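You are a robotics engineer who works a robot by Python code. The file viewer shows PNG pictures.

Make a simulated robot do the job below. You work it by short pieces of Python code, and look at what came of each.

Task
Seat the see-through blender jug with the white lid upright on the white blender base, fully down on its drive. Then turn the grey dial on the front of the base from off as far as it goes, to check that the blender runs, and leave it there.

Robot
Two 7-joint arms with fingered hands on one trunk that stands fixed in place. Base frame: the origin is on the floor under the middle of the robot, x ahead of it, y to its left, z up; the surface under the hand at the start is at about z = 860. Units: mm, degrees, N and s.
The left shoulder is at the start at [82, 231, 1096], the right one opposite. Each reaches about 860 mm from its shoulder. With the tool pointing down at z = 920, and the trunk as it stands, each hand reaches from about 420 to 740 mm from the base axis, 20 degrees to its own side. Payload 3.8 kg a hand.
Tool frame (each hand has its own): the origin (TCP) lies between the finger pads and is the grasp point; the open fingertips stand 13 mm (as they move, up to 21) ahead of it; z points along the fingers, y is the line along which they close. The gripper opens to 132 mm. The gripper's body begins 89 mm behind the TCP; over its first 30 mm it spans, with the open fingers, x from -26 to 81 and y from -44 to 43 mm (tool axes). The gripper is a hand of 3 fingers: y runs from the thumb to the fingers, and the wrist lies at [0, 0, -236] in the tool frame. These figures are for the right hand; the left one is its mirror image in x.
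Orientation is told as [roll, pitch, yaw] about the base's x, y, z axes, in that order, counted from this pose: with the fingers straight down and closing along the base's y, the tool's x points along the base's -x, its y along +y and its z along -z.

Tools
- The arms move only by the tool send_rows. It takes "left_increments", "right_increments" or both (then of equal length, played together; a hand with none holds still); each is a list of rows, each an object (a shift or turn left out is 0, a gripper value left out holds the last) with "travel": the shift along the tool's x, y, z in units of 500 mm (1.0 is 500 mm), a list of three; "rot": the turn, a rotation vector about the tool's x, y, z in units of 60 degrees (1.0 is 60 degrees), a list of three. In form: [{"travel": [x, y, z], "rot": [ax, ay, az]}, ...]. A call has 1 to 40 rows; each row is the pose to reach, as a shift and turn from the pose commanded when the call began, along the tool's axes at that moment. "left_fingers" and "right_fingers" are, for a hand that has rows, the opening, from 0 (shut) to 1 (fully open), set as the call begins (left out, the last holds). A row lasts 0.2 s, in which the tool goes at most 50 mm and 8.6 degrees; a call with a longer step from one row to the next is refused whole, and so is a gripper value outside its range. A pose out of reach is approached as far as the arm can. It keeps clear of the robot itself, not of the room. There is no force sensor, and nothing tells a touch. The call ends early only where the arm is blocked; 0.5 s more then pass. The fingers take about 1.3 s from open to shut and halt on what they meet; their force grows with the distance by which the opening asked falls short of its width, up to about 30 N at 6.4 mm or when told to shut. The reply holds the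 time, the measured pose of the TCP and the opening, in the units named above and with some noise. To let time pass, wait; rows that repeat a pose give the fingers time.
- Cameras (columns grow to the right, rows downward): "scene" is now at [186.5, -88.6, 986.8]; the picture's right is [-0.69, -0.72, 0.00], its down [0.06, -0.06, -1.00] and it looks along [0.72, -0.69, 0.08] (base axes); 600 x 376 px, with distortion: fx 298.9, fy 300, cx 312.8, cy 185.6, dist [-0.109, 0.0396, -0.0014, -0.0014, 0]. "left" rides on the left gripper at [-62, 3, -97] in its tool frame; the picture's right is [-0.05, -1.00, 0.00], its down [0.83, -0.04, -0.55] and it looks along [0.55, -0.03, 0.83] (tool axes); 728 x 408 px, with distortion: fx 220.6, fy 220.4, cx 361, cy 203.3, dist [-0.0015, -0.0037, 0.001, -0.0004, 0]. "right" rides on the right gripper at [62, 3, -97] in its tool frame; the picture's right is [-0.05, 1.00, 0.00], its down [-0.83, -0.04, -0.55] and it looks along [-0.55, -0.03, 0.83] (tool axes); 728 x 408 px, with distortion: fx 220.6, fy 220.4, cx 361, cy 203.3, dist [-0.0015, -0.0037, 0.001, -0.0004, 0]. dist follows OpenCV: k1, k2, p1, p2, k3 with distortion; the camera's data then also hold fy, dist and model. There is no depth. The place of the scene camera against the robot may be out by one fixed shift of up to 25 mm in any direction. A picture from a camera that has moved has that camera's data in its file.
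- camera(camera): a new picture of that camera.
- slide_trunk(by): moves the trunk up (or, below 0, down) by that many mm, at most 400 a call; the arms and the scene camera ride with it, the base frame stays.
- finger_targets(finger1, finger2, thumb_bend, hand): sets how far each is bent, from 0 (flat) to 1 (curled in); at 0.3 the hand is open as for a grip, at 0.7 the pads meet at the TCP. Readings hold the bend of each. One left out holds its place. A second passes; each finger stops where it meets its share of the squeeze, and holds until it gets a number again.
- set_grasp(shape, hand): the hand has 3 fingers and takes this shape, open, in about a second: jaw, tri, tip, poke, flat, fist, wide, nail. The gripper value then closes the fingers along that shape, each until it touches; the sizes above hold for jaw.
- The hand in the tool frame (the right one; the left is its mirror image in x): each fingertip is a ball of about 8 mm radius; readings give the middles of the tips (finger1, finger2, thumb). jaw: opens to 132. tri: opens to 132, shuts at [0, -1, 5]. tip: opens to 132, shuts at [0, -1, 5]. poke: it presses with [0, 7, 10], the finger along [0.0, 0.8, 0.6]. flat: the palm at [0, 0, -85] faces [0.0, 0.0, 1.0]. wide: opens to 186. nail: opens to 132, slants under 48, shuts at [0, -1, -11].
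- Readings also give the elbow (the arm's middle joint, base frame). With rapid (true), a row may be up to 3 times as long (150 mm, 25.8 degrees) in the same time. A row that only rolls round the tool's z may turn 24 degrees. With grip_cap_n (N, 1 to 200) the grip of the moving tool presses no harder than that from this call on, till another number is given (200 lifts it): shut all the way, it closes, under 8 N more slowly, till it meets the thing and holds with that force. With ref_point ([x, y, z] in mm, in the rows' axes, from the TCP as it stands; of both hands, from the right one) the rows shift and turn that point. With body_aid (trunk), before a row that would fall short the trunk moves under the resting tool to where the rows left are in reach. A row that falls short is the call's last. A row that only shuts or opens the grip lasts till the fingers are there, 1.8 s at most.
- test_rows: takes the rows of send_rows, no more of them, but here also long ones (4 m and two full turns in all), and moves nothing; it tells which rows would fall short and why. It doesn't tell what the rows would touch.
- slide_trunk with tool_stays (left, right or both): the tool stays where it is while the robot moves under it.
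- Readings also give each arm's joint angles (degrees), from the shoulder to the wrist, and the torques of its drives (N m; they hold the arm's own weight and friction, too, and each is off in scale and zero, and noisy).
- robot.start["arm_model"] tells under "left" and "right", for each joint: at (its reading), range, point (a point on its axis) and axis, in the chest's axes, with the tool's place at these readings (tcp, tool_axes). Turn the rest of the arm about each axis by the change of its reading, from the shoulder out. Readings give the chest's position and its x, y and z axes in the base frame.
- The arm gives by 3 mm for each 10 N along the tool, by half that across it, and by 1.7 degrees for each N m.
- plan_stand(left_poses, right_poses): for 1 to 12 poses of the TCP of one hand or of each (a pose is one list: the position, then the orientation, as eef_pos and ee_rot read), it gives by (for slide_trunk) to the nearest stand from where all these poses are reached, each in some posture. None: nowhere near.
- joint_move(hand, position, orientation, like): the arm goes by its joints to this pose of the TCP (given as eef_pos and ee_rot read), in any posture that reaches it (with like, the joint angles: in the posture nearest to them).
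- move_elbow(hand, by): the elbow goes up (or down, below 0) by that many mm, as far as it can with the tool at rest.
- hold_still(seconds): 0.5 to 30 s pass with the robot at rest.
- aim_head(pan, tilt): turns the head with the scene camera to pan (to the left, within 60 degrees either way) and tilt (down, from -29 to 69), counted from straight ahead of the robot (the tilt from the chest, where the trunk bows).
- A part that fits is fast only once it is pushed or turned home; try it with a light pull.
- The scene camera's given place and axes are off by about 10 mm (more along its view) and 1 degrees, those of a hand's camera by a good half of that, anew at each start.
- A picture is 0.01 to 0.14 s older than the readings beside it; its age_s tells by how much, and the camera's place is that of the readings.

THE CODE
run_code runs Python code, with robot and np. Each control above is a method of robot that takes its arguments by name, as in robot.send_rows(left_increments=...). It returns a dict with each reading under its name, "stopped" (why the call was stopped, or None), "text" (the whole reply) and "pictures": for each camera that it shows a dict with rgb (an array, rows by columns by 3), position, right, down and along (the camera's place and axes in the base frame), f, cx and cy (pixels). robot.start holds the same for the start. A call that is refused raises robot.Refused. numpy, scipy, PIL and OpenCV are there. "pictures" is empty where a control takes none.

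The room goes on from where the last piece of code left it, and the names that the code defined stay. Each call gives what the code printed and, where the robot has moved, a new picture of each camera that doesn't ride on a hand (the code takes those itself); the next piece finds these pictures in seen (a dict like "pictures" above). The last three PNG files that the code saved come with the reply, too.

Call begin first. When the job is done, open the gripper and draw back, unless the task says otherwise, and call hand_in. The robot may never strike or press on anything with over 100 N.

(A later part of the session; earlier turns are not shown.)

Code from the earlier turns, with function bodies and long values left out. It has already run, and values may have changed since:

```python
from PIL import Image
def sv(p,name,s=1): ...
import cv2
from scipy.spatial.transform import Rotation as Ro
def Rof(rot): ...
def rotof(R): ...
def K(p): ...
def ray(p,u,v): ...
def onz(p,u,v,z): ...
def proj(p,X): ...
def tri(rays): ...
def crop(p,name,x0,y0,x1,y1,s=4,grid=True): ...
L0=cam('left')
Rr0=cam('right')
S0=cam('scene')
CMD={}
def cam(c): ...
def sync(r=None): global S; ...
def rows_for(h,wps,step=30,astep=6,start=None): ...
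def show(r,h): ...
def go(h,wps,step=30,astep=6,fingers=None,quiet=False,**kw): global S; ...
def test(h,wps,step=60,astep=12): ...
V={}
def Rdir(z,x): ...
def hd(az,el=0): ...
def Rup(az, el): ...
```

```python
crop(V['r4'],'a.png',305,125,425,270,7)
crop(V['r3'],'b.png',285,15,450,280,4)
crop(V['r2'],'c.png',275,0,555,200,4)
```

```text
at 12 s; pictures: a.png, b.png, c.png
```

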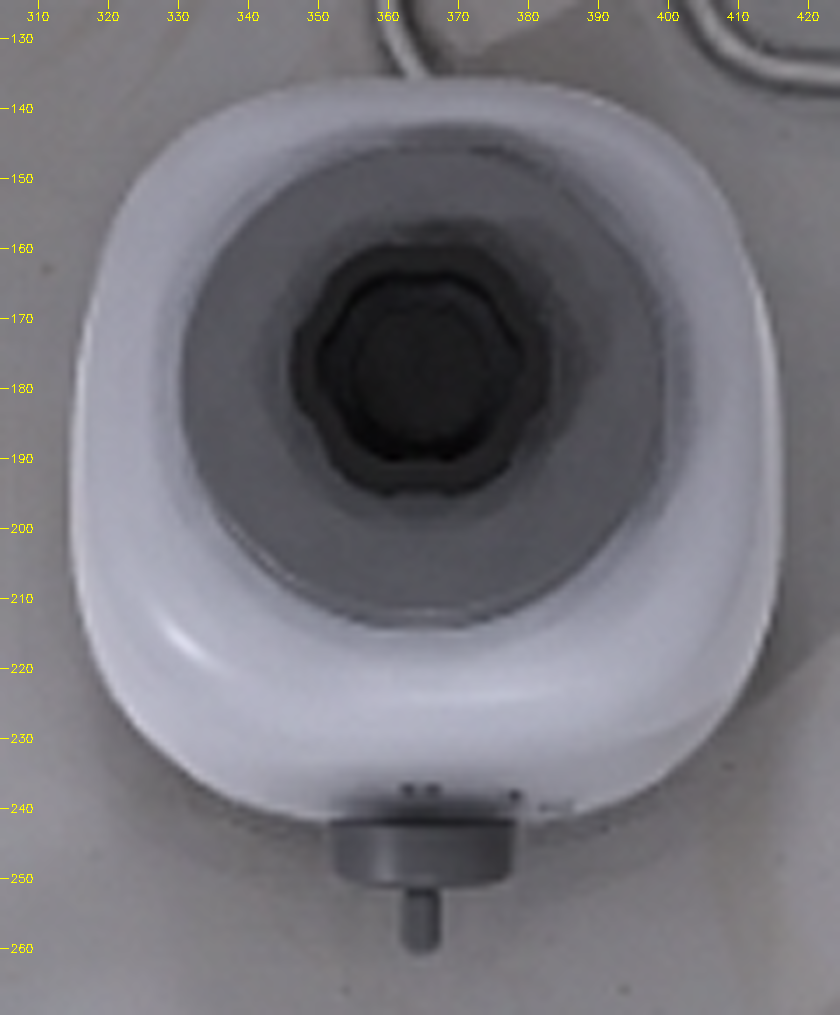

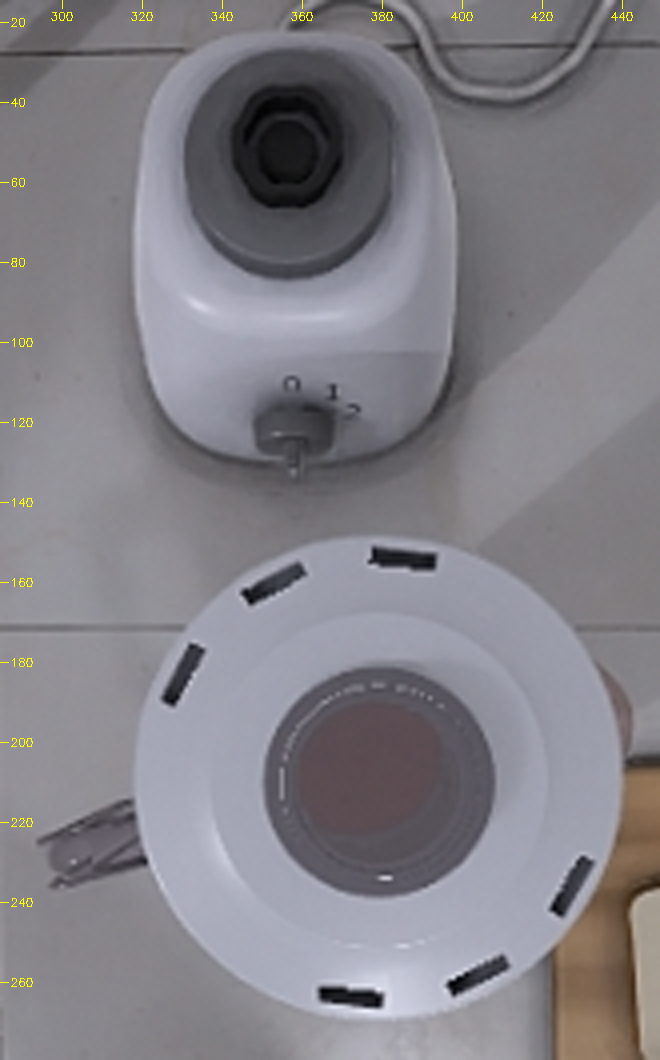

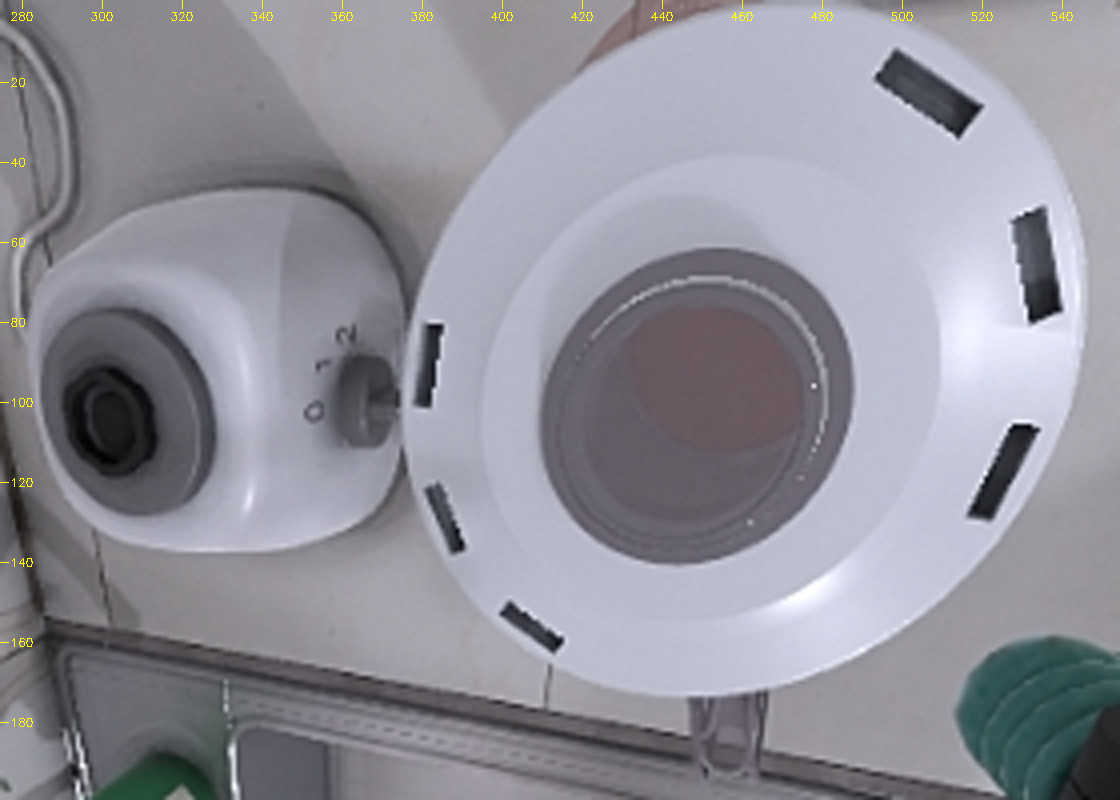

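```python
from scipy.optimize import least_squares
obs={
'A1':{'r3':(385.4,154),'r2':(381.8,90.8),'r0':(260.5,218.7),'r1':(334.3,123.5),'r4':(417.5,388.3)},
'A2':{'r3':(353,160.3),'r2':(385.8,129),'r0':(291,231.8),'r1':(373.5,117.5),'r4':(362,397.5)},
'A3':{'r3':(330.3,183),'r2':(407.5,156),'r0':(322,230.5),'r1':(406,87.5)},
'B1':{'r3':(427.5,236),'r2':(506.5,22.6),'r0':(262,128.7)},
'B2':{'r3':(404,258.3),'r2':(533.6,65.6),'r0':(302.8,127.2)},
'B3':{'r3':(372.3,263.7),'r2':(525.2,117.3),'r0':(339,147.6)},
'zero':{'r3':(357.4,110.3),'r2':(353,102.3),'r1':(365.2,155.6),'r4':(364.5,237.3)},
'drive':{'r4':(364.5,177.2),'r3':(356.3,50.7),'r2':(301,105),'r1':(364,205.8),'r0':(251.3,256.5)},
'drain':{'r0':(419.7,225),'r1':(533.5,84.5),'r2':(409.3,219.8),'r3':(219.7,170)},
}
def corr(p,x):
    M=np.array([p['right'],p['down'],p['along']]).T
    U,_,Vt=np.linalg.svd(M);M=U@Vt
    q=dict(p); q['position']=np.array(p['position'])+M@x[:3]
    M2=M@Ro.from_rotvec(np.radians(x[3:6])).as_matrix()
    q['right'],q['down'],q['along']=M2.T
    return q
def BA(obs,V):
    names=list(obs); vs=sorted({v for n in names for v in obs[n]})
    X0=[tri([ray(V[v],*uv) for v,uv in obs[n].items()])[0] for n in names]
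    def f(x):
        res=list(x[:3]/4)+list(x[3:6]/0.5)+list(x[6:12]/np.array([10,10,10,1,1,1]))
        off=12+3*len(names)
        C={}
        for i,v in enumerate(vs):
            e=x[off+6*i:off+6*i+6]; res+=list(e[:3]/0.5)+list(e[3:]/0.12)
            C[v]=corr(V[v],(x[:6] if v[0]=='r' else x[6:12])+e)
        for i,n in enumerate(names):
            for v,uv in obs[n].items(): res+=list((proj(C[v],x[12+3*i:15+3*i])[0]-uv)/0.4)
        return np.array(res)
    s=least_squares(f,np.r_[np.zeros(12),np.concatenate(X0),np.zeros(6*len(vs))],loss='soft_l1',f_scale=2)
    cov=np.linalg.inv(s.jac.T@s.jac);sd=np.sqrt(np.diag(cov))
    print('cost',s.cost,len(s.fun)-len(s.x),'cam',np.round(s.x[:12],2).tolist(),'sd',sd[:12])
    P={}
    for i,n in enumerate(names):
        P[n]=s.x[12+3*i:15+3*i]; print(n,P[n],'raw',X0[i],'sd',sd[12+3*i:15+3*i],[np.round(np.linalg.norm(proj(corr(V[v],s.x[:6] if v[0]=='r' else s.x[6:12]),P[n])[0]-uv),1).item() for v,uv in obs[n].items()])
    return s.x[:6],s.x[6:12],P
XR,XS,P=BA(obs,V)
lid=np.mean([P[k] for k in ['A1','A2','A3','B1','B2','B3']],0);print('lid',lid)
```

```text
cost 17.08107194987759 45 cam [-1.48, -3.85, 15.42, 0.44, 0.34, -0.01, -0.0, -0.0, 0.0, 0.0, -0.0, 0.0] sd [ 0.5  1.2  2.6  0.1  0.1  0.2 10.  10.  10.   1.   1.   1. ]
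A1 [ 489.1 -544.1 1086.4] raw [ 483.9 -541.4 1103.3] sd [0.9 0.7 3.3] [0.4, 0.7, 0.8, 0.7, 0.6]
A2 [ 511.2 -512.  1086.3] raw [ 505.9 -509.5 1103.6] sd [1.  0.6 3.3] [0.8, 0.8, 0.9, 1.0, 0.7]
A3 [ 511.1 -473.  1086.2] raw [ 505.5 -470.9 1104.2] sd [1.2 0.6 3.5] [0.4, 1.0, 0.7, 1.1]
B1 [ 383.8 -511.7 1086.6] raw [ 378.8 -509.7 1105. ] sd [0.9 0.8 3.6] [0.6, 1.5, 0.5]
B2 [ 383.9 -473.  1087. ] raw [ 379.  -471.5 1105.4] sd [0.9 0.7 3.6] [0.8, 1.8, 0.6]
B3 [ 405.3 -440.8 1086.6] raw [ 400.3 -439.7 1104.7] sd [1.  0.7 3.6] [0.7, 1.5, 0.7]
zero [ 585.2 -585.8  956.2] raw [ 579.6 -581.8  973.8] sd [1.4 1.1 4.7] [0.4, 0.7, 0.3, 0.3]
drive [ 634.3 -634.7 1008.7] raw [ 626.3 -629.9 1030.2] sd [1.7 1.6 4.4] [0.2, 0.5, 0.8, 0.1, 0.4]
drain [ 817.2 -235.1  710.4] raw [ 794.7 -245.7  757.2] sd [ 6.7  3.7 10.6] [0.7, 0.5, 0.9, 0.3]
lid [ 447.4 -492.4 1086.5]
at 12 s; pictures: none, as the robot has not moved
```

```python
def circ(c,r,n=48,ax=(0,0,1)):
    ax=np.array(ax,float);a=np.cross(ax,[.3,.5,.81]);a/=np.linalg.norm(a);b=np.cross(ax,a)
    t=np.linspace(0,2*np.pi,n,endpoint=False);return np.array(c)+r*(np.outer(np.cos(t),a)+np.outer(np.sin(t),b))
def over(p,name,curves,box=None,s=2):
    x0,y0,x1,y1=box if box else (0,0,p['rgb'].shape[1],p['rgb'].shape[0])
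    im=cv2.resize(p['rgb'][y0:y1,x0:x1],None,fx=s,fy=s,interpolation=cv2.INTER_CUBIC)
    for uv,col in curves:
        for u,v in uv:
            if abs(u)<5000 and abs(v)<5000: cv2.circle(im,(int(round((u-x0+.5)*s)),int(round((v-y0+.5)*s))),1,col,-1)
    Image.fromarray(im).save(name)
p=V['r4'];pc=corr(p,XR);T=np.array(S['right_eef_pos']);Q=Rof(S['right_ee_rot'])
cv=[]
for t in S['right_fingertips']:
    X=T+Q@np.array(t)
    for c,col in [(p,(255,0,0)),(pc,(255,255,0))]:
        d=X-c['position'];d/=np.linalg.norm(d)
        cv.append((proj(c,circ(X,8,30,d)),col))
over(p,'a.png',cv,(130,130,620,300),3)
crop(V['r3'],'b.png',260,0,600,340,3)
crop(V['r4'],'c.png',250,70,620,370,3)
```

```text
at 12 s; pictures: a.png, b.png, c.png
```

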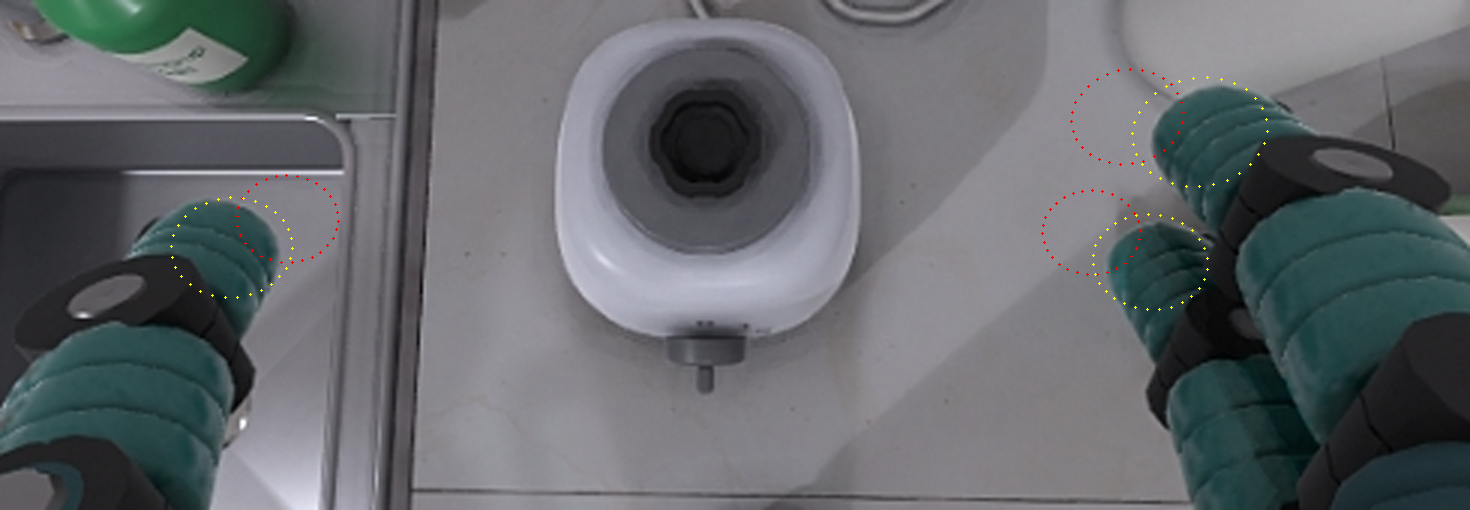

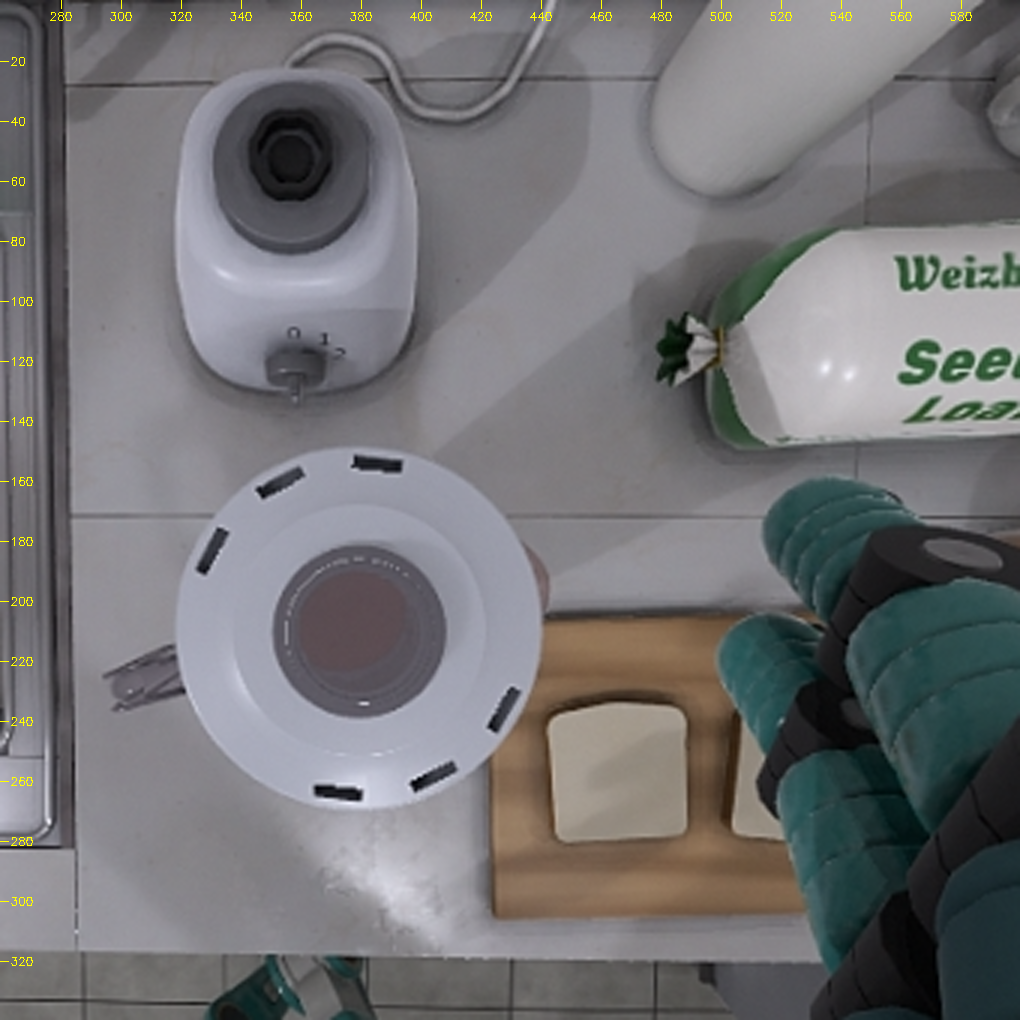

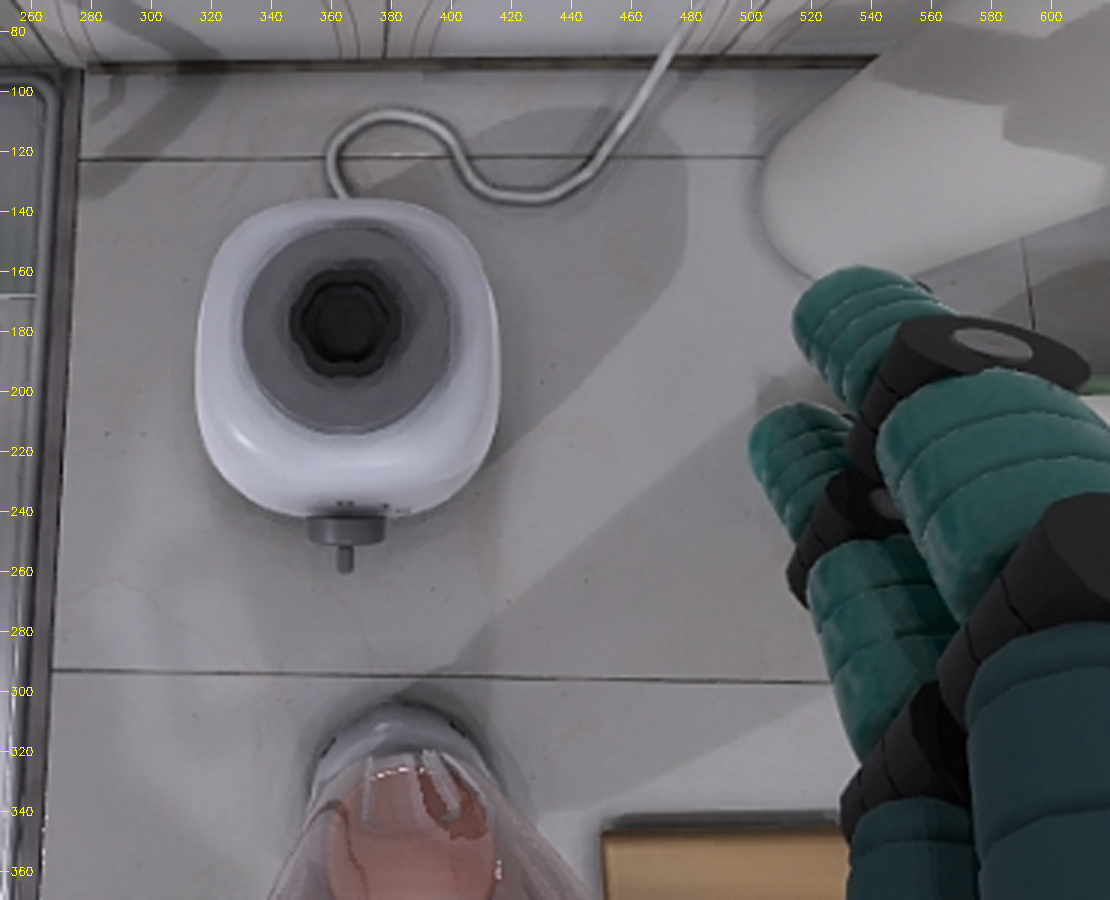

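```python
obs.update({
'T1':{'r3':(283.2,171.2),'r4':(267.2,293),'r1':(459.5,86.3)},
'T2':{'r3':(281.7,28.2),'r4':(276,122.7),'r2':(301.3,156.5)},
'T3':{'r3':(285,316.7),'r0':(501,97)},
'T4':{'r3':(284.3,282),'r0':(464.5,131)},
'T5':{'r3':(545.3,172),'r1':(139.5,76.3),'r0':(90.5,35)}})
XR,XS,P=BA(obs,V)
go('left',([440,60,1000],Rof([0,0,30])))
r=robot.aim_head(pan=25,tilt=0)
ims=[]
r=robot.set_grasp(shape='wide',hand='left');print(r['left_bend'],r['left_fingertips'],r['left_opening'])
p=cam('scene');ims.append(p)
for f in [0.8,0.65,0.5]:
    r=go('left',CMD['left'],fingers=f,quiet=True);print(f,r['left_bend'],r['left_fingertips'],r['left_opening']);ims.append(cam('scene'))
Image.fromarray(np.vstack([np.hstack([ims[0]['rgb'],ims[1]['rgb']]),np.hstack([ims[2]['rgb'],ims[3]['rgb']])])).save('a.png')
```

```text
cost 61.266540484087365 56 cam [-1.05, -3.94, 16.15, 0.42, 0.24, 0.07, -0.0, -0.0, -0.0, 0.0, -0.0, 0.0] sd [ 0.5  1.2  2.5  0.1  0.1  0.2 10.  10.  10.   1.   1.   1. ]
A1 [ 489.3 -544.2 1085.9] raw [ 483.9 -541.4 1103.3] sd [0.9 0.7 3.1] [0.7, 0.3, 0.7, 0.7, 0.6]
A2 [ 511.5 -512.2 1085.8] raw [ 505.9 -509.5 1103.6] sd [1.  0.6 3.1] [1.1, 0.5, 0.8, 1.0, 0.7]
A3 [ 511.5 -473.1 1085.5] raw [ 505.5 -470.9 1104.2] sd [1.2 0.6 3.4] [0.7, 0.6, 0.7, 1.2]
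B1 [ 384.2 -511.6 1085.3] raw [ 378.8 -509.7 1105. ] sd [0.9 0.8 3.4] [1.1, 1.1, 0.7]
B2 [ 384.3 -472.9 1085.8] raw [ 379.  -471.5 1105.4] sd [0.9 0.8 3.4] [1.2, 1.4, 0.7]
B3 [ 405.9 -440.6 1085.4] raw [ 400.3 -439.7 1104.7] sd [1.  0.7 3.4] [0.9, 1.1, 0.8]
zero [ 585.2 -585.8  956.7] raw [ 579.6 -581.8  973.8] sd [1.4 1.1 4.4] [0.7, 0.5, 0.3, 0.4]
drive [ 634.  -634.6 1009. ] raw [ 626.3 -629.9 1030.2] sd [1.6 1.5 4.2] [0.3, 0.8, 0.6, 0.1, 0.5]
drain [ 818.9 -235.2  708.3] raw [ 794.7 -245.7  757.2] sd [ 6.9  3.8 10.6] [0.8, 0.3, 0.8, 0.0]
T1 [ 632.9 -398.9  867.7] raw [ 625.8 -396.7  892.9] sd [2.1 1.2 5.2] [0.6, 0.1, 0.8]
T2 [ 844.7 -612.9  871.9] raw [ 830.7 -606.2  898.3] sd [6.1 2.2 8.6] [1.6, 0.7, 0.6]
T3 [ 401.4 -168.4  870.2] raw [ 397.5 -178.4  906.7] sd [2.1 3.6 6.2] [0.9, 0.8]
T4 [ 459.  -221.   866.9] raw [ 452.8 -228.4  902.5] sd [2.1 2.9 6.1] [0.8, 0.6]
T5 [ 292.5 -724.8  982.4] raw [ 291.  -712.7 1007.5] sd [1.4 2.4 4.3] [2.2, 7.2, 1.0]
t 14.0 stopped None | left pos [438.9, 57.6, 1000.2] rot [-0.1, 0.2, 30.3] open 131.9
   q [146.3, 56.6, -94.4, 106.3, -59.3, 82.6, 15.8] tau [13.57, 1.78, 5.33, -2.93, 0.03, 0.09, 0.08] elbow [339.4, 341.9, 1255.8] chest [41.1, 0.5, 1072.4]
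   err [-1.1 -2.4  0.2] 0.37
[0.02, 0.02, 0.0] [[-11.7, 102.3, -12.6], [11.9, 102.3, -11.6], [0.7, -101.9, -14.8]] 185.8
0.8 [0.23, 0.23, 0.22] [[-12.4, 81.7, 0.7], [12.3, 82.1, 0.4], [-0.3, -82.7, -1.3]] 148.7
0.65 [0.34, 0.34, 0.35] [[-12.2, 67.0, 6.0], [12.4, 67.0, 6.6], [-0.1, -67.5, 5.0]] 117.5
0.5 [0.43, 0.43, 0.43] [[-11.4, 52.2, 5.5], [12.0, 51.8, 5.5], [0.0, -53.3, 4.7]] 90.2
at 22 s; pictures: scene, a.png
```

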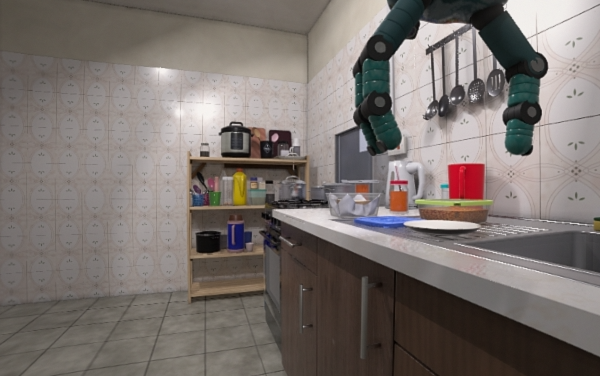

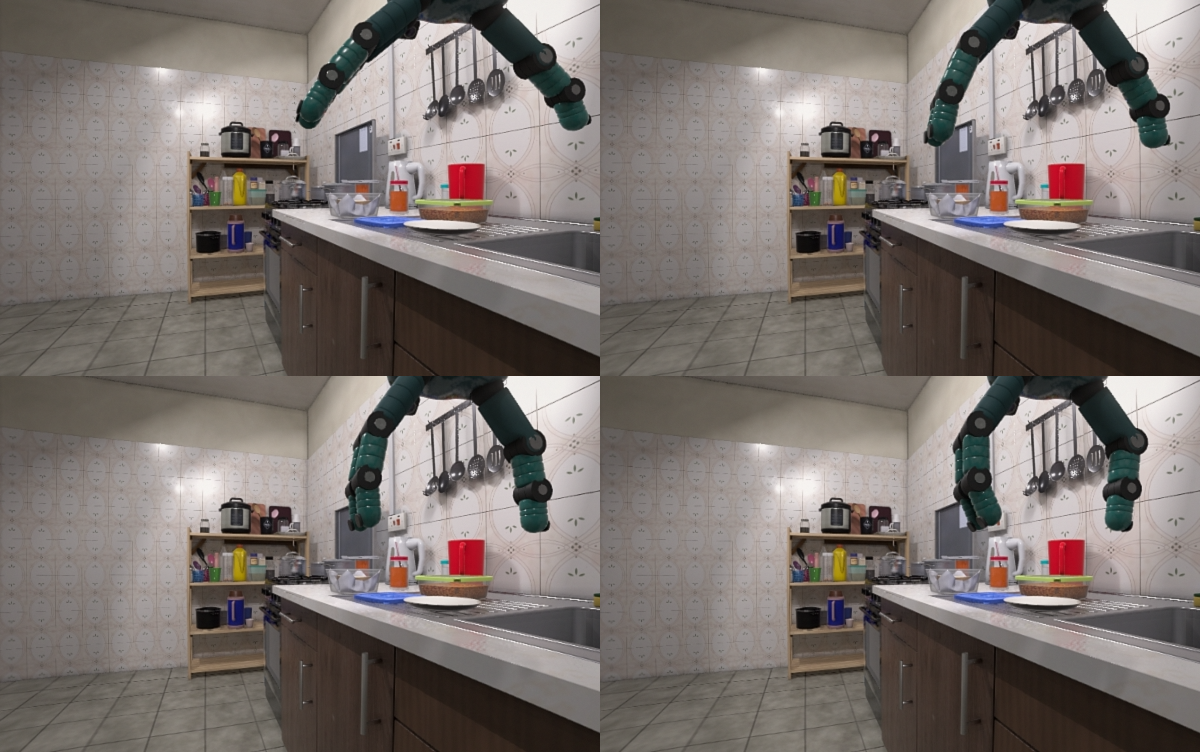

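```python
del obs['T5']
r=robot.aim_head(pan=-52,tilt=0)
V['s1']=cam('scene');V['s0']=S0
XR,XS,P=BA(obs,V)
C={k:corr(V[k],XR) for k in V if k[0]=='r'}
print('handle tip',tri([ray(C['r3'],296.5,230.5),ray(C['r2'],456,193.5),ray(C['r0'],381,211)]))
print('faucet tip',tri([ray(C['r2'],341,330),ray(S0,154,135)]))
print('peanut top',tri([ray(C['r3'],645,197),ray(L0,707,247)]))
print('board',onz(C['r3'],424,206,875),onz(C['r3'],425,305,875))
print('counter edge',onz(C['r3'],285,316.7,862),onz(C['r3'],520,320,862))
print('roll',onz(C['r4'],535,130,862))
J=np.array([447.8,-492.4,0])
pre=J-60*hd(0)+[0,0,1180]
test('right',[([500,-520,1230],Rup(-30,-30)),(pre,Rup(0,0)),(pre-[0,0,190],Rup(0,0)),(J+12*hd(0)+[0,0,990],Rup(0,0)),(J+12*hd(0)+[0,0,1160],Rup(0,0)),(np.array([634,-635,1160])+12*hd(-15),Rup(-15,0)),(np.array([634,-635,1110])+12*hd(-15),Rup(-15,0))])
```

```text
cost 22.66884926421622 53 cam [-1.38, -3.86, 16.02, 0.45, 0.31, 0.02, -0.0, 0.0, 0.0, -0.0, 0.0, 0.0] sd [ 0.5  1.2  2.5  0.1  0.1  0.2 10.  10.  10.   1.   1.   1. ]
A1 [ 489.3 -544.1 1086.1] raw [ 483.9 -541.4 1103.3] sd [0.9 0.7 3.1] [0.6, 0.5, 0.8, 0.6, 0.9]
A2 [ 511.4 -512.1 1085.9] raw [ 505.9 -509.5 1103.6] sd [1.  0.6 3.1] [1.0, 0.7, 0.8, 0.9, 1.0]
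A3 [ 511.4 -473.  1085.8] raw [ 505.5 -470.9 1104.2] sd [1.1 0.6 3.3] [0.6, 0.8, 0.6, 1.0]
B1 [ 384.1 -511.7 1086.2] raw [ 378.8 -509.7 1105. ] sd [0.9 0.8 3.4] [0.8, 1.3, 0.4]
B2 [ 384.2 -473.  1086.6] raw [ 379.  -471.5 1105.4] sd [0.9 0.7 3.4] [0.9, 1.6, 0.5]
B3 [ 405.7 -440.8 1086.2] raw [ 400.3 -439.7 1104.7] sd [1.  0.7 3.4] [0.7, 1.2, 0.6]
zero [ 585.2 -585.7  956.4] raw [ 579.6 -581.8  973.8] sd [1.3 1.1 4.3] [0.5, 0.6, 0.3, 0.4]
drive [ 634.1 -634.6 1008.9] raw [ 626.3 -629.9 1030.2] sd [1.6 1.5 4.1] [0.2, 0.7, 0.7, 0.0, 0.4]
drain [ 819.4 -234.5  707.4] raw [ 794.7 -245.7  757.2] sd [ 6.5  3.7 10.2] [0.7, 0.4, 0.9, 0.2]
T1 [ 632.8 -398.8  867.8] raw [ 625.8 -396.7  892.9] sd [2.1 1.2 5.1] [0.6, 0.3, 0.8]
T2 [ 845.2 -612.7  871.1] raw [ 830.7 -606.2  898.3] sd [6.  2.2 8.5] [1.4, 0.6, 0.7]
T3 [ 400.4 -169.3  870.9] raw [ 397.5 -178.4  906.7] sd [2.  3.6 6.3] [0.8, 0.7]
T4 [ 458.1 -221.6  867.5] raw [ 452.8 -228.4  902.5] sd [2.1 2.9 6.2] [0.6, 0.8]
handle tip (array([ 500.5, -397. , 1065.4]), [1.4344463420690727, 0.6936513863448861, 0.7552299680194268])
faucet tip (array([ 835.7, -263.7, 1136.8]), [3.298698408464758, 3.2986984084648356])
peanut top (array([ 128.8, -834.1,  961.1]), [3.19863196483829, 3.1986319648382118])
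board [ 362.8 -562.8  875. ] [ 203.3 -413.   875. ]
counter edge [ 398.7 -161.5  862. ] [  21.6 -540.   862. ]
roll [ 504.9 -938.8  862. ]
right hand would fall short: row 5, 6, 7, 8, 9, 10, 11, 12, 13, 14, 15, 16, 17, 18, 19, 20, 21 (row 5: joint 6, 7 at its end (1 is at the shoulder); short by 5.0 mm and 1.0 degrees; another posture of the arm reaches the last pose; with body_aid the robot looks for a place from which the rows are in reach)
right fingertips at the last pose, as now bent (base frame): [[632.0, -710.0, 1122.0], [632.0, -710.0, 1098.0], [669.0, -566.0, 1110.0]]
at 24 s; pictures: scene
```

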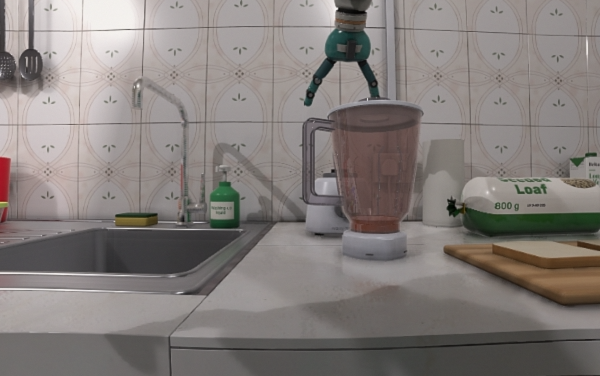

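```python
AM=robot.start['arm_model']
def FK(h,q,st=None):
    st=st or S; m=AM[h]; Cp=np.array(st['chest position']);Ca=np.array(st['chest axes']).T
    R=np.eye(3);t=np.zeros(3);pts=[]
    for i in range(7):
        a=np.array(m['axis'][i]);a=a/np.linalg.norm(a);p=np.array(m['point'][i])
        pts.append(Cp+Ca@(R@p+t))
        Ri=Ro.from_rotvec(a*np.radians(q[i]-m['at'][i])).as_matrix()
        t=R@(p-Ri@p)+t;R=R@Ri
    return Cp+Ca@(R@np.array(m['tcp'])+t),Ca@R@np.array(m['tool_axes']).T,np.array(pts)
T,Q,pts=FK('right',S['right_joint angles']);print(T,rotof(Q),S['right_eef_pos'],S['right_ee_rot']);print(pts)
def IK(h,p,R,q0,w=0.02,st=None):
    rg=np.array(AM[h]['range']);q0=np.clip(q0,rg[:,0]+.1,rg[:,1]-.1)
    def f(q):
        T,Q,_=FK(h,q,st);return np.r_[T-p,200*Ro.from_matrix(Q.T@R).as_rotvec(),w*(q-q0)]
    s=least_squares(f,q0,bounds=(rg[:,0],rg[:,1]),max_nfev=60)
    return s.x,np.linalg.norm(s.fun[:6]),min((s.x-rg[:,0]).min(),(rg[:,1]-s.x).min())
rng=np.random.default_rng(0)
def sols(h,p,R,n=30,st=None):
    rg=np.array(AM[h]['range']);out=[]
    for i in range(n):
        q,e,m=IK(h,p,R,rng.uniform(rg[:,0],rg[:,1]),0.002,st)
        if e<2: out.append((q,m,FK(h,q,st)[2][3]))
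    out.sort(key=lambda a:a[2][2]);return out
for nm,p,R in [('grasp',J+12*hd(0)+[0,0,990],Rup(0,0)),('pre',J-50*hd(0)+[0,0,990],Rup(0,0)),('prehigh',J-50*hd(0)+[0,0,1160],Rup(0,0)),('seat',np.array([646,-638,1110]),Rup(-15,0))]:
    print(nm)
    for q,m,e in sols('right',p,R,25): print('  ',q.round(0),round(m),e.round(0))
```

```text
[ 599.1 -599.6 1151.6] [  0.1  40.  138. ] [599.7, -600.2, 1150.1] [0.1, 39.9, 137.8]
[[  58.9 -173.4 1063.3]
 [  85.8 -231.6 1089.1]
 [ 171.9 -224.6 1132.3]
 [ 373.4 -237.7 1237.5]
 [ 426.5 -313.  1275.5]
 [ 486.6 -497.6 1332.6]
 [ 512.8 -521.3 1290.6]]
grasp
   [ 38.  13.  71. 133.  62. -78.  59.] 11 [ 150. -320.  757.]
   [  29.   17.   64.  133. -116.   68. -116.] 11 [ 102. -349.  757.]
   [  39.   13.   71.  133. -118.   80. -122.] 11 [ 156. -317.  758.]
   [ 16.  25.  56. 132.  65. -53.  72.] 12 [  35. -397.  778.]
   [  13.   27.   55.  132. -115.   49. -105.] 12 [  20. -408.  787.]
   [   1.   37.   49.  132. -119.   34.  -94.] 12 [ -31. -456.  837.]
   [  78.   10.  100.  133. -135.  115. -148.] 0 [ 330. -246.  859.]
   [  -4.   41.   47.  132. -122.   29.  -88.] 12 [ -45. -472.  860.]
   [  -8.   45.   46.  131. -127.   24.  -80.] 13 [ -56. -487.  885.]
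   [-23.  59.  44. 131.   3. -13. 159.] 13 [ -73. -526.  976.]
   [-26.  61.  44. 131.  -8. -13. 172.] 0 [ -73. -530.  989.]
   [-27.  62.  44. 130. 164.  13.   0.] 0 [ -73. -532.  998.]
   [-31.  65.  44. 130. 151.  15.  15.] 13 [ -71. -537. 1017.]
   [-32.  66.  44. 130. 146.  15.  20.] 14 [ -70. -538. 1024.]
   [ 107.  138. -120.  133.  109.   38.   69.] 9 [ -16. -528. 1166.]
   [  88.  134. -107.  133.  -70.  -47. -106.] 11 [  15. -524. 1201.]
   [  80.  134. -102.  133.  110.   50.   75.] 11 [  26. -521. 1213.]
   [  71.  133.  -95.  133.  -69.  -54. -103.] 11 [  41. -517. 1226.]
   [  62.  133.  -88.  133.  -68.  -58. -101.] 11 [  54. -513. 1236.]
   [ 147.   54.  136.  131.  -46. -115.  -70.] 0 [ 331. -376. 1244.]
   [154.  60. 136. 131. 129. 109. 104.] 6 [ 301. -399. 1264.]
   [154.  60. 136. 131. 129. 108. 104.] 7 [ 300. -400. 1264.]
pre
   [ 27.  13.  76. 138.  73. -76.  62.] 6 [  80. -333.  751.]
   [  44.   11.   87.  139. -111.   94. -124.] 5 [ 173. -302.  760.]
   [ -1.  25.  60. 138.  76. -44.  72.] 6 [ -59. -403.  808.]
   [ -7.  29.  57. 137.  75. -36.  75.] 7 [ -83. -421.  833.]
   [ -22.   40.   52.  137. -112.   17.  -91.] 7 [-126. -463.  914.]
   [-22.  40.  52. 137.  68. -17.  89.] 7 [-127. -464.  915.]
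   [-33.  49.  50. 136.  21.  -6. 140.] 8 [-137. -489.  979.]
   [ -33.   49.   50.  136. -164.    6.  -35.] 0 [-137. -490.  982.]
   [ -33.   49.   50.  136. -164.    6.  -35.] 0 [-137. -490.  982.]
   [-35.  50.  50. 136. -10.  -6. 172.] 0 [-137. -494.  995.]
   [  98.  147. -120.  138.  -85.  -43. -100.] 0 [ -58. -500. 1193.]
   [  98.  147. -120.  138.  -85.  -43. -100.] 0 [ -58. -500. 1193.]
   [  97.  147. -120.  138.   95.   43.   80.] 0 [ -58. -499. 1193.]
   [  97.  147. -120.  138.   95.   43.   80.] 0 [ -58. -499. 1193.]
   [  97.  147. -120.  138.   95.   43.   80.] 0 [ -58. -499. 1193.]
   [  85.  143. -114.  138.  -82.  -51.  -99.] 4 [ -27. -500. 1222.]
   [  82.  143. -112.  138.  -82.  -53.  -99.] 4 [ -21. -500. 1227.]
   [  76.  142. -109.  138.   99.   57.   82.] 5 [  -6. -498. 1237.]
   [157.  68. 127. 135. 117. 114.  97.] 1 [ 269. -434. 1263.]
   [ 158.   68.  127.  135.  -64. -113.  -84.] 2 [ 266. -436. 1265.]
   [ 48. 139. -90. 139. 104.  71.  85.] 5 [  60. -487. 1271.]
   [170.  74. 123. 135. 112. 104.  92.] 0 [ 222. -455. 1281.]
   [ 23. 141. -73. 138. 109.  84.  89.] 6 [ 121. -469. 1285.]
   [  8. 144. -64. 138. 113.  93.  92.] 3 [ 164. -452. 1286.]
prehigh
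   [ 30.  49.  77. 137.  72. -84.  95.] 7 [ 122. -493.  864.]
   [  60.   43.   78.  137.   63. -112.   84.] 3 [ 259. -438.  883.]
   [  63.   42.   79.  137.   62. -115.   82.] 0 [ 275. -430.  890.]
   [  4.  54.  79. 136.  76. -60. 103.] 8 [   4. -521.  907.]
   [   2.   54.   79.  136. -104.   58.  -77.] 8 [  -1. -522.  910.]
   [  2.  55.  79. 136.  76. -58. 103.] 8 [  -2. -522.  911.]
   [  0.  55.  79. 136.  76. -56. 104.] 8 [  -9. -523.  916.]
   [ -7.  56.  80. 136.  76. -50. 106.] 8 [ -34. -525.  936.]
   [ -8.  56.  81. 136.  76. -49. 106.] 8 [ -39. -526.  941.]
   [-18.  57.  82. 136.  76. -40. 109.] 8 [ -70. -526.  974.]
   [ -19.   57.   82.  136. -104.   40.  -71.] 8 [ -72. -526.  977.]
   [-22.  58.  83. 136.  76. -38. 110.] 8 [ -79. -526.  985.]
   [ -59.   60.   91.  136. -136.    8.  -28.] 7 [-136. -501. 1132.]
   [-60.  59.  91. 136.  39.  -7. 157.] 6 [-137. -500. 1137.]
   [ -66.   59.   92.  136.   -1.   -6. -161.] 0 [-137. -493. 1161.]
   [ 169.   39.   99.  137.  -62. -115.  -48.] 0 [ 275. -289. 1348.]
   [170.  39.  99. 137. 118. 114. 131.] 0 [ 271. -290. 1351.]
seat
   [  54.   50.   44.   90. -141.   53. -102.] 23 [ 243. -462.  896.]
   [ 43.  62.  34.  89.  43. -42.  94.] 55 [ 192. -510.  926.]
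   [ 39.  66.  31.  89.  43. -39. 100.] 55 [ 178. -522.  941.]
   [ 39.  66.  31.  89.  43. -38. 101.] 55 [ 176. -524.  943.]
   [ 37.  69.  29.  89.  43. -36. 105.] 55 [ 167. -531.  953.]
   [  15.   94.   19.   87. -160.   19.  -19.] 4 [ 121. -561. 1078.]
   [ -18.  106.   36.   85.  -11.  -17. -152.] 20 [ 122. -549. 1143.]
   [ -20.  106.   38.   85.  -12.  -17. -151.] 21 [ 122. -549. 1145.]
   [-35. 107.  51.  84. 164.  17.  34.] 0 [ 123. -547. 1151.]
   [-35. 107.  51.  84. 164.  17.  34.] 0 [ 123. -547. 1151.]
   [-35. 107.  51.  84. 164.  17.  34.] 0 [ 123. -547. 1151.]
   [ 121.  114. -105.   91.  -21.  -18. -142.] 30 [ 124. -546. 1159.]
   [ 119.  114. -104.   91.  -21.  -18. -142.] 30 [ 125. -546. 1159.]
   [-66. 108.  81.  84. 159.  18.  40.] 0 [ 125. -543. 1160.]
   [  94.  114.  -81.   91.  -23.  -19. -138.] 33 [ 126. -544. 1165.]
   [ 91. 114. -78.  91. 157.  19.  43.] 7 [ 126. -544. 1166.]
   [  89.  114.  -76.   91.  -23.  -19. -137.] 33 [ 126. -543. 1166.]
   [  74.  114.  -62.   91.  -24.  -19. -134.] 33 [ 127. -542. 1170.]
   [135.  35. 119.  91. -16. -75. -18.] 28 [ 388. -290. 1190.]
   [137.  36. 121.  91. -18. -74. -21.] 26 [ 383. -295. 1202.]
   [ 24. 120. -21.  88. 146.  23.  67.] 18 [ 139. -524. 1203.]
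   [ -6. 147. -27.  86. -41. -43. -68.] 0 [ 216. -430. 1275.]
at 24 s; pictures: none, as the robot has not moved
```

```python
print('counter end',onz(L0,588,332,862),onz(L0,727,290,862),onz(L0,572,312,862))
print('wall/floor',onz(L0,412,250,0),onz(L0,490,207,0))
st0=dict(S)
r=robot.slide_trunk(by=100);sync(r);print(r['text'])
for nm,p,R in [('grasp',J+12*hd(0)+[0,0,990],Rup(0,0)),('pre',J-40*hd(0)+[0,0,990],Rup(0,0)),('prehigh',J-40*hd(0)+[0,0,1160],Rup(0,0)),('seat',np.array([646,-638,1110]),Rup(-15,0))]:
    print(nm)
    for q,m,e in sols('right',p,R,25):
        if m>1: print('  ',q.round(0),round(m),e.round(0))
```

```text
counter end [-422.1 -997.2  862. ] [ -145.6 -1336.1   862. ] [-286.2 -846.9  862. ]
wall/floor [-873.6 -542.5    0. ] [ -415.2 -1022.8     0. ]
clock: 25.4
left_eef_pos: [442.0, 59.3, 1096.0]
left_ee_rot: [0.2, 0.1, 30.1]
left_opening: 91.8
left_shape: wide
left_bend: [0.42, 0.42, 0.43]
left_fingertips: [[-11.1, 53.7, 6.4], [11.5, 54.5, 5.3], [-0.2, -55.2, 5.6]]
left_joint angles: [111.0, 47.3, -74.4, 94.6, -71.3, 94.5, 12.3]
left_joint torques: [15.26, 4.57, 6.44, -1.34, 0.11, 0.07, 0.09]
left_elbow: [324.7, 335.4, 1303.8]
right_eef_pos: [603.7, -598.5, 1247.0]
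right_ee_rot: [-0.1, 39.5, 138.0]
right_opening: 131.8
right_shape: jaw
right_bend: [0.3, 0.3, 0.3]
right_fingertips: [[12.3, 73.5, 5.5], [-11.7, 74.1, 5.6], [0.4, -75.7, 3.7]]
right_joint angles: [118.0, 26.9, 93.0, 55.4, 91.5, 73.0, -108.4]
right_joint torques: [16.39, 2.87, -4.95, -0.44, 0.35, -0.4, -0.06]
right_elbow: [330.7, -271.9, 1319.2]
trunk travel left (down, up): [-475.0, 7.0]
chest position: [-8.6, -0.5, 1179.6]
chest axes: [[0.9873, 0.0, -0.159], [0.0, 1.0, 0.0], [0.159, 0.0, 0.9873]]
head pan, tilt: [-45.9, -0.1]
grasp
   [ 11.   5.  52. 117.  67. -55.  40.] 27 [  43. -294.  858.]
   [ 10.   6.  51. 117.  67. -54.  41.] 27 [  40. -297.  858.]
   [  21.   -1.   63.  118. -117.   66. -146.] 22 [  92. -256.  862.]
   [  -2.   19.   37.  117. -110.   36. -129.] 27 [ -24. -366.  879.]
   [ 33.  -6.  76. 118.  59. -79.  27.] 17 [ 149. -224.  880.]
   [ 41.  -7.  85. 118.  56. -85.  23.] 16 [ 183. -211.  898.]
   [  59.   -5.  105.  118.   46. -101.   10.] 14 [ 259. -197.  958.]
   [-17.  49.  17. 116.   4.  -6. 139.] 28 [ -76. -492.  988.]
   [-20.  59.  11. 115. 123.  12.  27.] 29 [ -71. -522. 1033.]
   [-22.  70.   5. 115. 112.  23.  45.] 29 [ -55. -547. 1083.]
   [-22.  72.   4. 115. 111.  24.  46.] 29 [ -53. -549. 1090.]
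   [ -8.  99. -29. 116. 113.  52.  65.] 28 [  30. -565. 1206.]
   [  3. 102. -43. 117. 114.  55.  66.] 27 [  44. -563. 1218.]
   [  61.  104. -107.  118.  113.   63.   70.] 26 [  76. -555. 1243.]
pre
   [   5.    3.   56.  123. -107.   58. -141.] 21 [   6. -283.  855.]
   [  -6.   12.   44.  122. -104.   43. -135.] 22 [ -52. -333.  872.]
   [-13.  21.  37. 122.  78. -30.  50.] 22 [ -88. -377.  898.]
   [ -20.   32.   29.  122. -103.   17. -123.] 22 [-115. -425.  939.]
   [ -21.   35.   28.  122. -104.   13. -120.] 22 [-120. -437.  951.]
   [-22.  36.  27. 122.  75. -12.  62.] 22 [-121. -442.  956.]
   [ -23.   39.   26.  121. -108.    9. -114.] 23 [-124. -451.  966.]
   [-25.  42.  24. 121.  64.  -6.  76.] 23 [-126. -462.  980.]
   [ -25.   42.   24.  121. -119.    5. -101.] 23 [-126. -464.  982.]
   [ -26.   44.   23.  121. -130.    4.  -89.] 23 [-127. -470.  988.]
   [-31.  59.  16. 121. 103.  14.  47.] 23 [-119. -517. 1058.]
   [ -32.   59.   16.  121.  -77.  -14. -134.] 23 [-119. -517. 1058.]
   [-36.  72.  10. 121. 102.  28.  55.] 23 [ -93. -546. 1119.]
   [ -33.  104.  -14.  121.  -70.  -62. -111.] 23 [  21. -560. 1239.]
   [ -28.  106.  -20.  121.  -70.  -63. -111.] 23 [  28. -559. 1244.]
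   [ -26.  106.  -23.  121.  -70.  -64. -111.] 23 [  31. -559. 1245.]
   [  51.  109. -105.  123.  108.   68.   71.] 21 [  51. -555. 1257.]
   [  67.  109. -121.  123.  -73.  -68. -109.] 21 [  54. -554. 1258.]
   [  72.  108. -127.  123.  -73.  -69. -109.] 20 [  55. -554. 1258.]
prehigh
   [  18.   23.   61.  135. -119.   76. -107.] 9 [  85. -387.  894.]
   [  10.   28.   57.  135. -118.   66. -101.] 9 [  39. -416.  903.]
   [  1.  35.  53. 134.  62. -56.  85.] 10 [  -8. -447.  925.]
   [ -2.  37.  52. 134.  62. -52.  87.] 10 [ -21. -456.  934.]
   [-21.  52.  47. 133.  55. -31. 106.] 11 [ -92. -508. 1020.]
   [ -22.   53.   47.  133. -126.   30.  -72.] 11 [ -95. -511. 1026.]
   [ -35.   63.   48.  133. -147.   18.  -44.] 11 [-119. -532. 1100.]
   [-44.  69.  50. 132.   7. -15. 166.] 6 [-123. -539. 1145.]
   [ 102.  141. -117.  135.  -60.  -22. -119.] 6 [-109. -519. 1260.]
   [ 64. 137. -91. 136. 114.  40.  78.] 8 [ -64. -505. 1344.]
   [  57.  137.  -87.  136.  -66.  -43. -101.] 8 [ -55. -501. 1355.]
   [ 56. 137. -86. 136. 114.  43.  80.] 8 [ -53. -500. 1357.]
   [ 21. 142. -62. 135. 117.  60.  90.] 5 [  12. -465. 1412.]
   [ 18. 142. -61. 135. 117.  62.  91.] 5 [  18. -462. 1415.]
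seat
   [ 48.  27.  54.  78.  38. -47.  46.] 50 [ 244. -372.  979.]
   [  32.   46.   25.   77. -137.   28. -100.] 27 [ 165. -468.  994.]
   [ 32.  48.  23.  77.  42. -27.  83.] 67 [ 161. -473.  997.]
   [ 29.  55.  14.  77.  38. -22.  98.] 67 [ 144. -498. 1020.]
   [ 64.  19.  77.  78.  28. -58.  25.] 42 [ 301. -316. 1023.]
   [ 28.  61.   7.  77.  32. -18. 113.] 59 [ 134. -514. 1041.]
   [ 27.  62.   6.  77.  29. -17. 118.] 54 [ 132. -518. 1047.]
   [ 72.  18.  88.  78.  23. -62.  15.] 41 [ 322. -299. 1056.]
   [ 27.  66.   1.  77.  22. -16. 130.] 42 [ 127. -526. 1061.]
   [ 27.  70.  -5.  77.  10. -14. 149.] 23 [ 123. -535. 1082.]
   [ 28.  74. -10.  77.  -0. -14. 163.] 9 [ 121. -540. 1098.]
   [  36.   84.  -32.   77.  -29.  -17. -152.] 20 [ 123. -549. 1153.]
   [ 37.  85. -34.  77. 150.  18.  30.] 14 [ 124. -549. 1156.]
   [  61.   92.  -73.   78.  -43.  -25. -122.] 50 [ 139. -544. 1212.]
   [  71.   93.  -86.   78.  -44.  -28. -117.] 54 [ 145. -540. 1226.]
   [  83.   92. -102.   78.  135.   31.   69.] 29 [ 153. -535. 1242.]
at 25 s; pictures: scene
```

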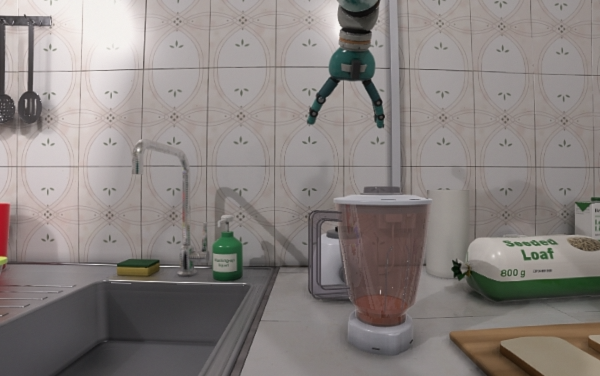

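```python
V['s2']=cam('scene')
go('right',([520,-530,1310],Rup(-35,-35)))
V['r5']=cam('right')
q0=np.array(S['right_joint angles'])
tp=np.array([520,-530,1290.]);tR=Rup(-15,0)
for like in [[61,92,-73,100,-50,-35,-115],[40,100,-50,100,-50,-35,-115],[100,100,-90,100,-50,-35,-115]]:
    q1,e,m=IK('right',tp,tR,np.array(like,float));print(q1,e,m,FK('right',q1)[2][3])
    for a in np.linspace(0,1,7):
        T,Q,pts=FK('right',q0+(q1-q0)*a);print('    ',T.round(0),Q[:,2].round(2).tolist(),pts[3].round(0),pts[5].round(0))
```

```text
t 26.8 stopped None | right pos [516.6, -530.3, 1310.0] rot [0.0, 55.5, 144.8] open 131.8
   q [128.3, 5.9, 90.6, 99.3, 103.9, 70.2, -140.8] tau [13.83, 1.74, -5.9, -2.51, 0.72, -0.54, 0.01] elbow [308.7, -144.0, 1340.1] chest [-11.1, -0.0, 1176.4]
   err [-3.4 -0.3  0. ] 0.54
[  37.6  129.8  -36.3  117.9    1.2  -31.7 -144.6] 0.03651141564876284 17.236657467851728 [   4.5 -503.  1365.7]
     [ 516. -531. 1309.] [0.67, -0.48, -0.57] [ 307. -142. 1340.] [ 357. -418. 1443.]
     [ 217. -729. 1376.] [-0.12, -0.93, -0.35] [ 336. -271. 1301.] [ 245. -509. 1459.]
     [ -21. -632. 1556.] [-0.78, -0.57, 0.25] [ 309. -391. 1257.] [ 164. -498. 1497.]
     [  30. -385. 1706.] [-0.59, 0.2, 0.78] [ 237. -483. 1234.] [ 169. -433. 1521.]
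     [ 298. -243. 1666.] [0.24, 0.6, 0.76] [ 145. -535. 1245.] [ 241. -385. 1486.]
     [ 515. -323. 1466.] [0.89, 0.32, 0.32] [  59. -541. 1293.] [ 304. -400. 1391.]
     [ 520. -530. 1290.] [0.97, -0.26, 0.0] [   5. -503. 1366.] [ 292. -469. 1290.]
[  22.6  138.9  -30.2  117.   -10.7  -32.6 -122.7] 0.021054576508324353 8.10851617604962 [  16.8 -466.3 1407.5]
     [ 516. -531. 1309.] [0.67, -0.48, -0.57] [ 307. -142. 1340.] [ 357. -418. 1443.]
     [ 201. -737. 1358.] [-0.19, -0.91, -0.37] [ 338. -284. 1289.] [ 245. -522. 1445.]
     [ -35. -630. 1549.] [-0.83, -0.48, 0.28] [ 299. -413. 1238.] [ 161. -516. 1482.]
     [  49. -382. 1704.] [-0.5, 0.29, 0.82] [ 211. -505. 1220.] [ 167. -450. 1511.]
     [ 333. -261. 1645.] [0.38, 0.59, 0.71] [ 110. -545. 1251.] [ 242. -400. 1477.]
     [ 526. -353. 1440.] [0.94, 0.24, 0.25] [  37. -530. 1323.] [ 304. -410. 1382.]
     [ 520. -530. 1290.] [0.97, -0.26, 0.0] [  17. -466. 1407.] [ 292. -469. 1290.]
[  82.9  120.9  -71.3  119.7   14.3  -34.1 -172. ] 0.05141862631837389 2.842170943040401e-14 [   1.3 -538.6 1302.6]
     [ 516. -531. 1309.] [0.67, -0.48, -0.57] [ 307. -142. 1340.] [ 357. -418. 1443.]
     [ 208. -703. 1451.] [-0.04, -0.97, -0.25] [ 321. -250. 1342.] [ 216. -474. 1509.]
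     [ -52. -571. 1618.] [-0.75, -0.61, 0.25] [ 303. -351. 1330.] [ 126. -427. 1559.]
     [ -30. -289. 1730.] [-0.71, 0.23, 0.67] [ 257. -435. 1314.] [ 138. -343. 1572.]
     [ 241. -138. 1692.] [0.06, 0.71, 0.7] [ 188. -498. 1300.] [ 226. -306. 1526.]
     [ 499. -254. 1508.] [0.82, 0.44, 0.37] [ 100. -535. 1295.] [ 305. -358. 1421.]
     [ 520. -530. 1290.] [0.97, -0.26, 0.0] [   1. -539. 1303.] [ 292. -469. 1290.]
at 27 s; pictures: scene
```

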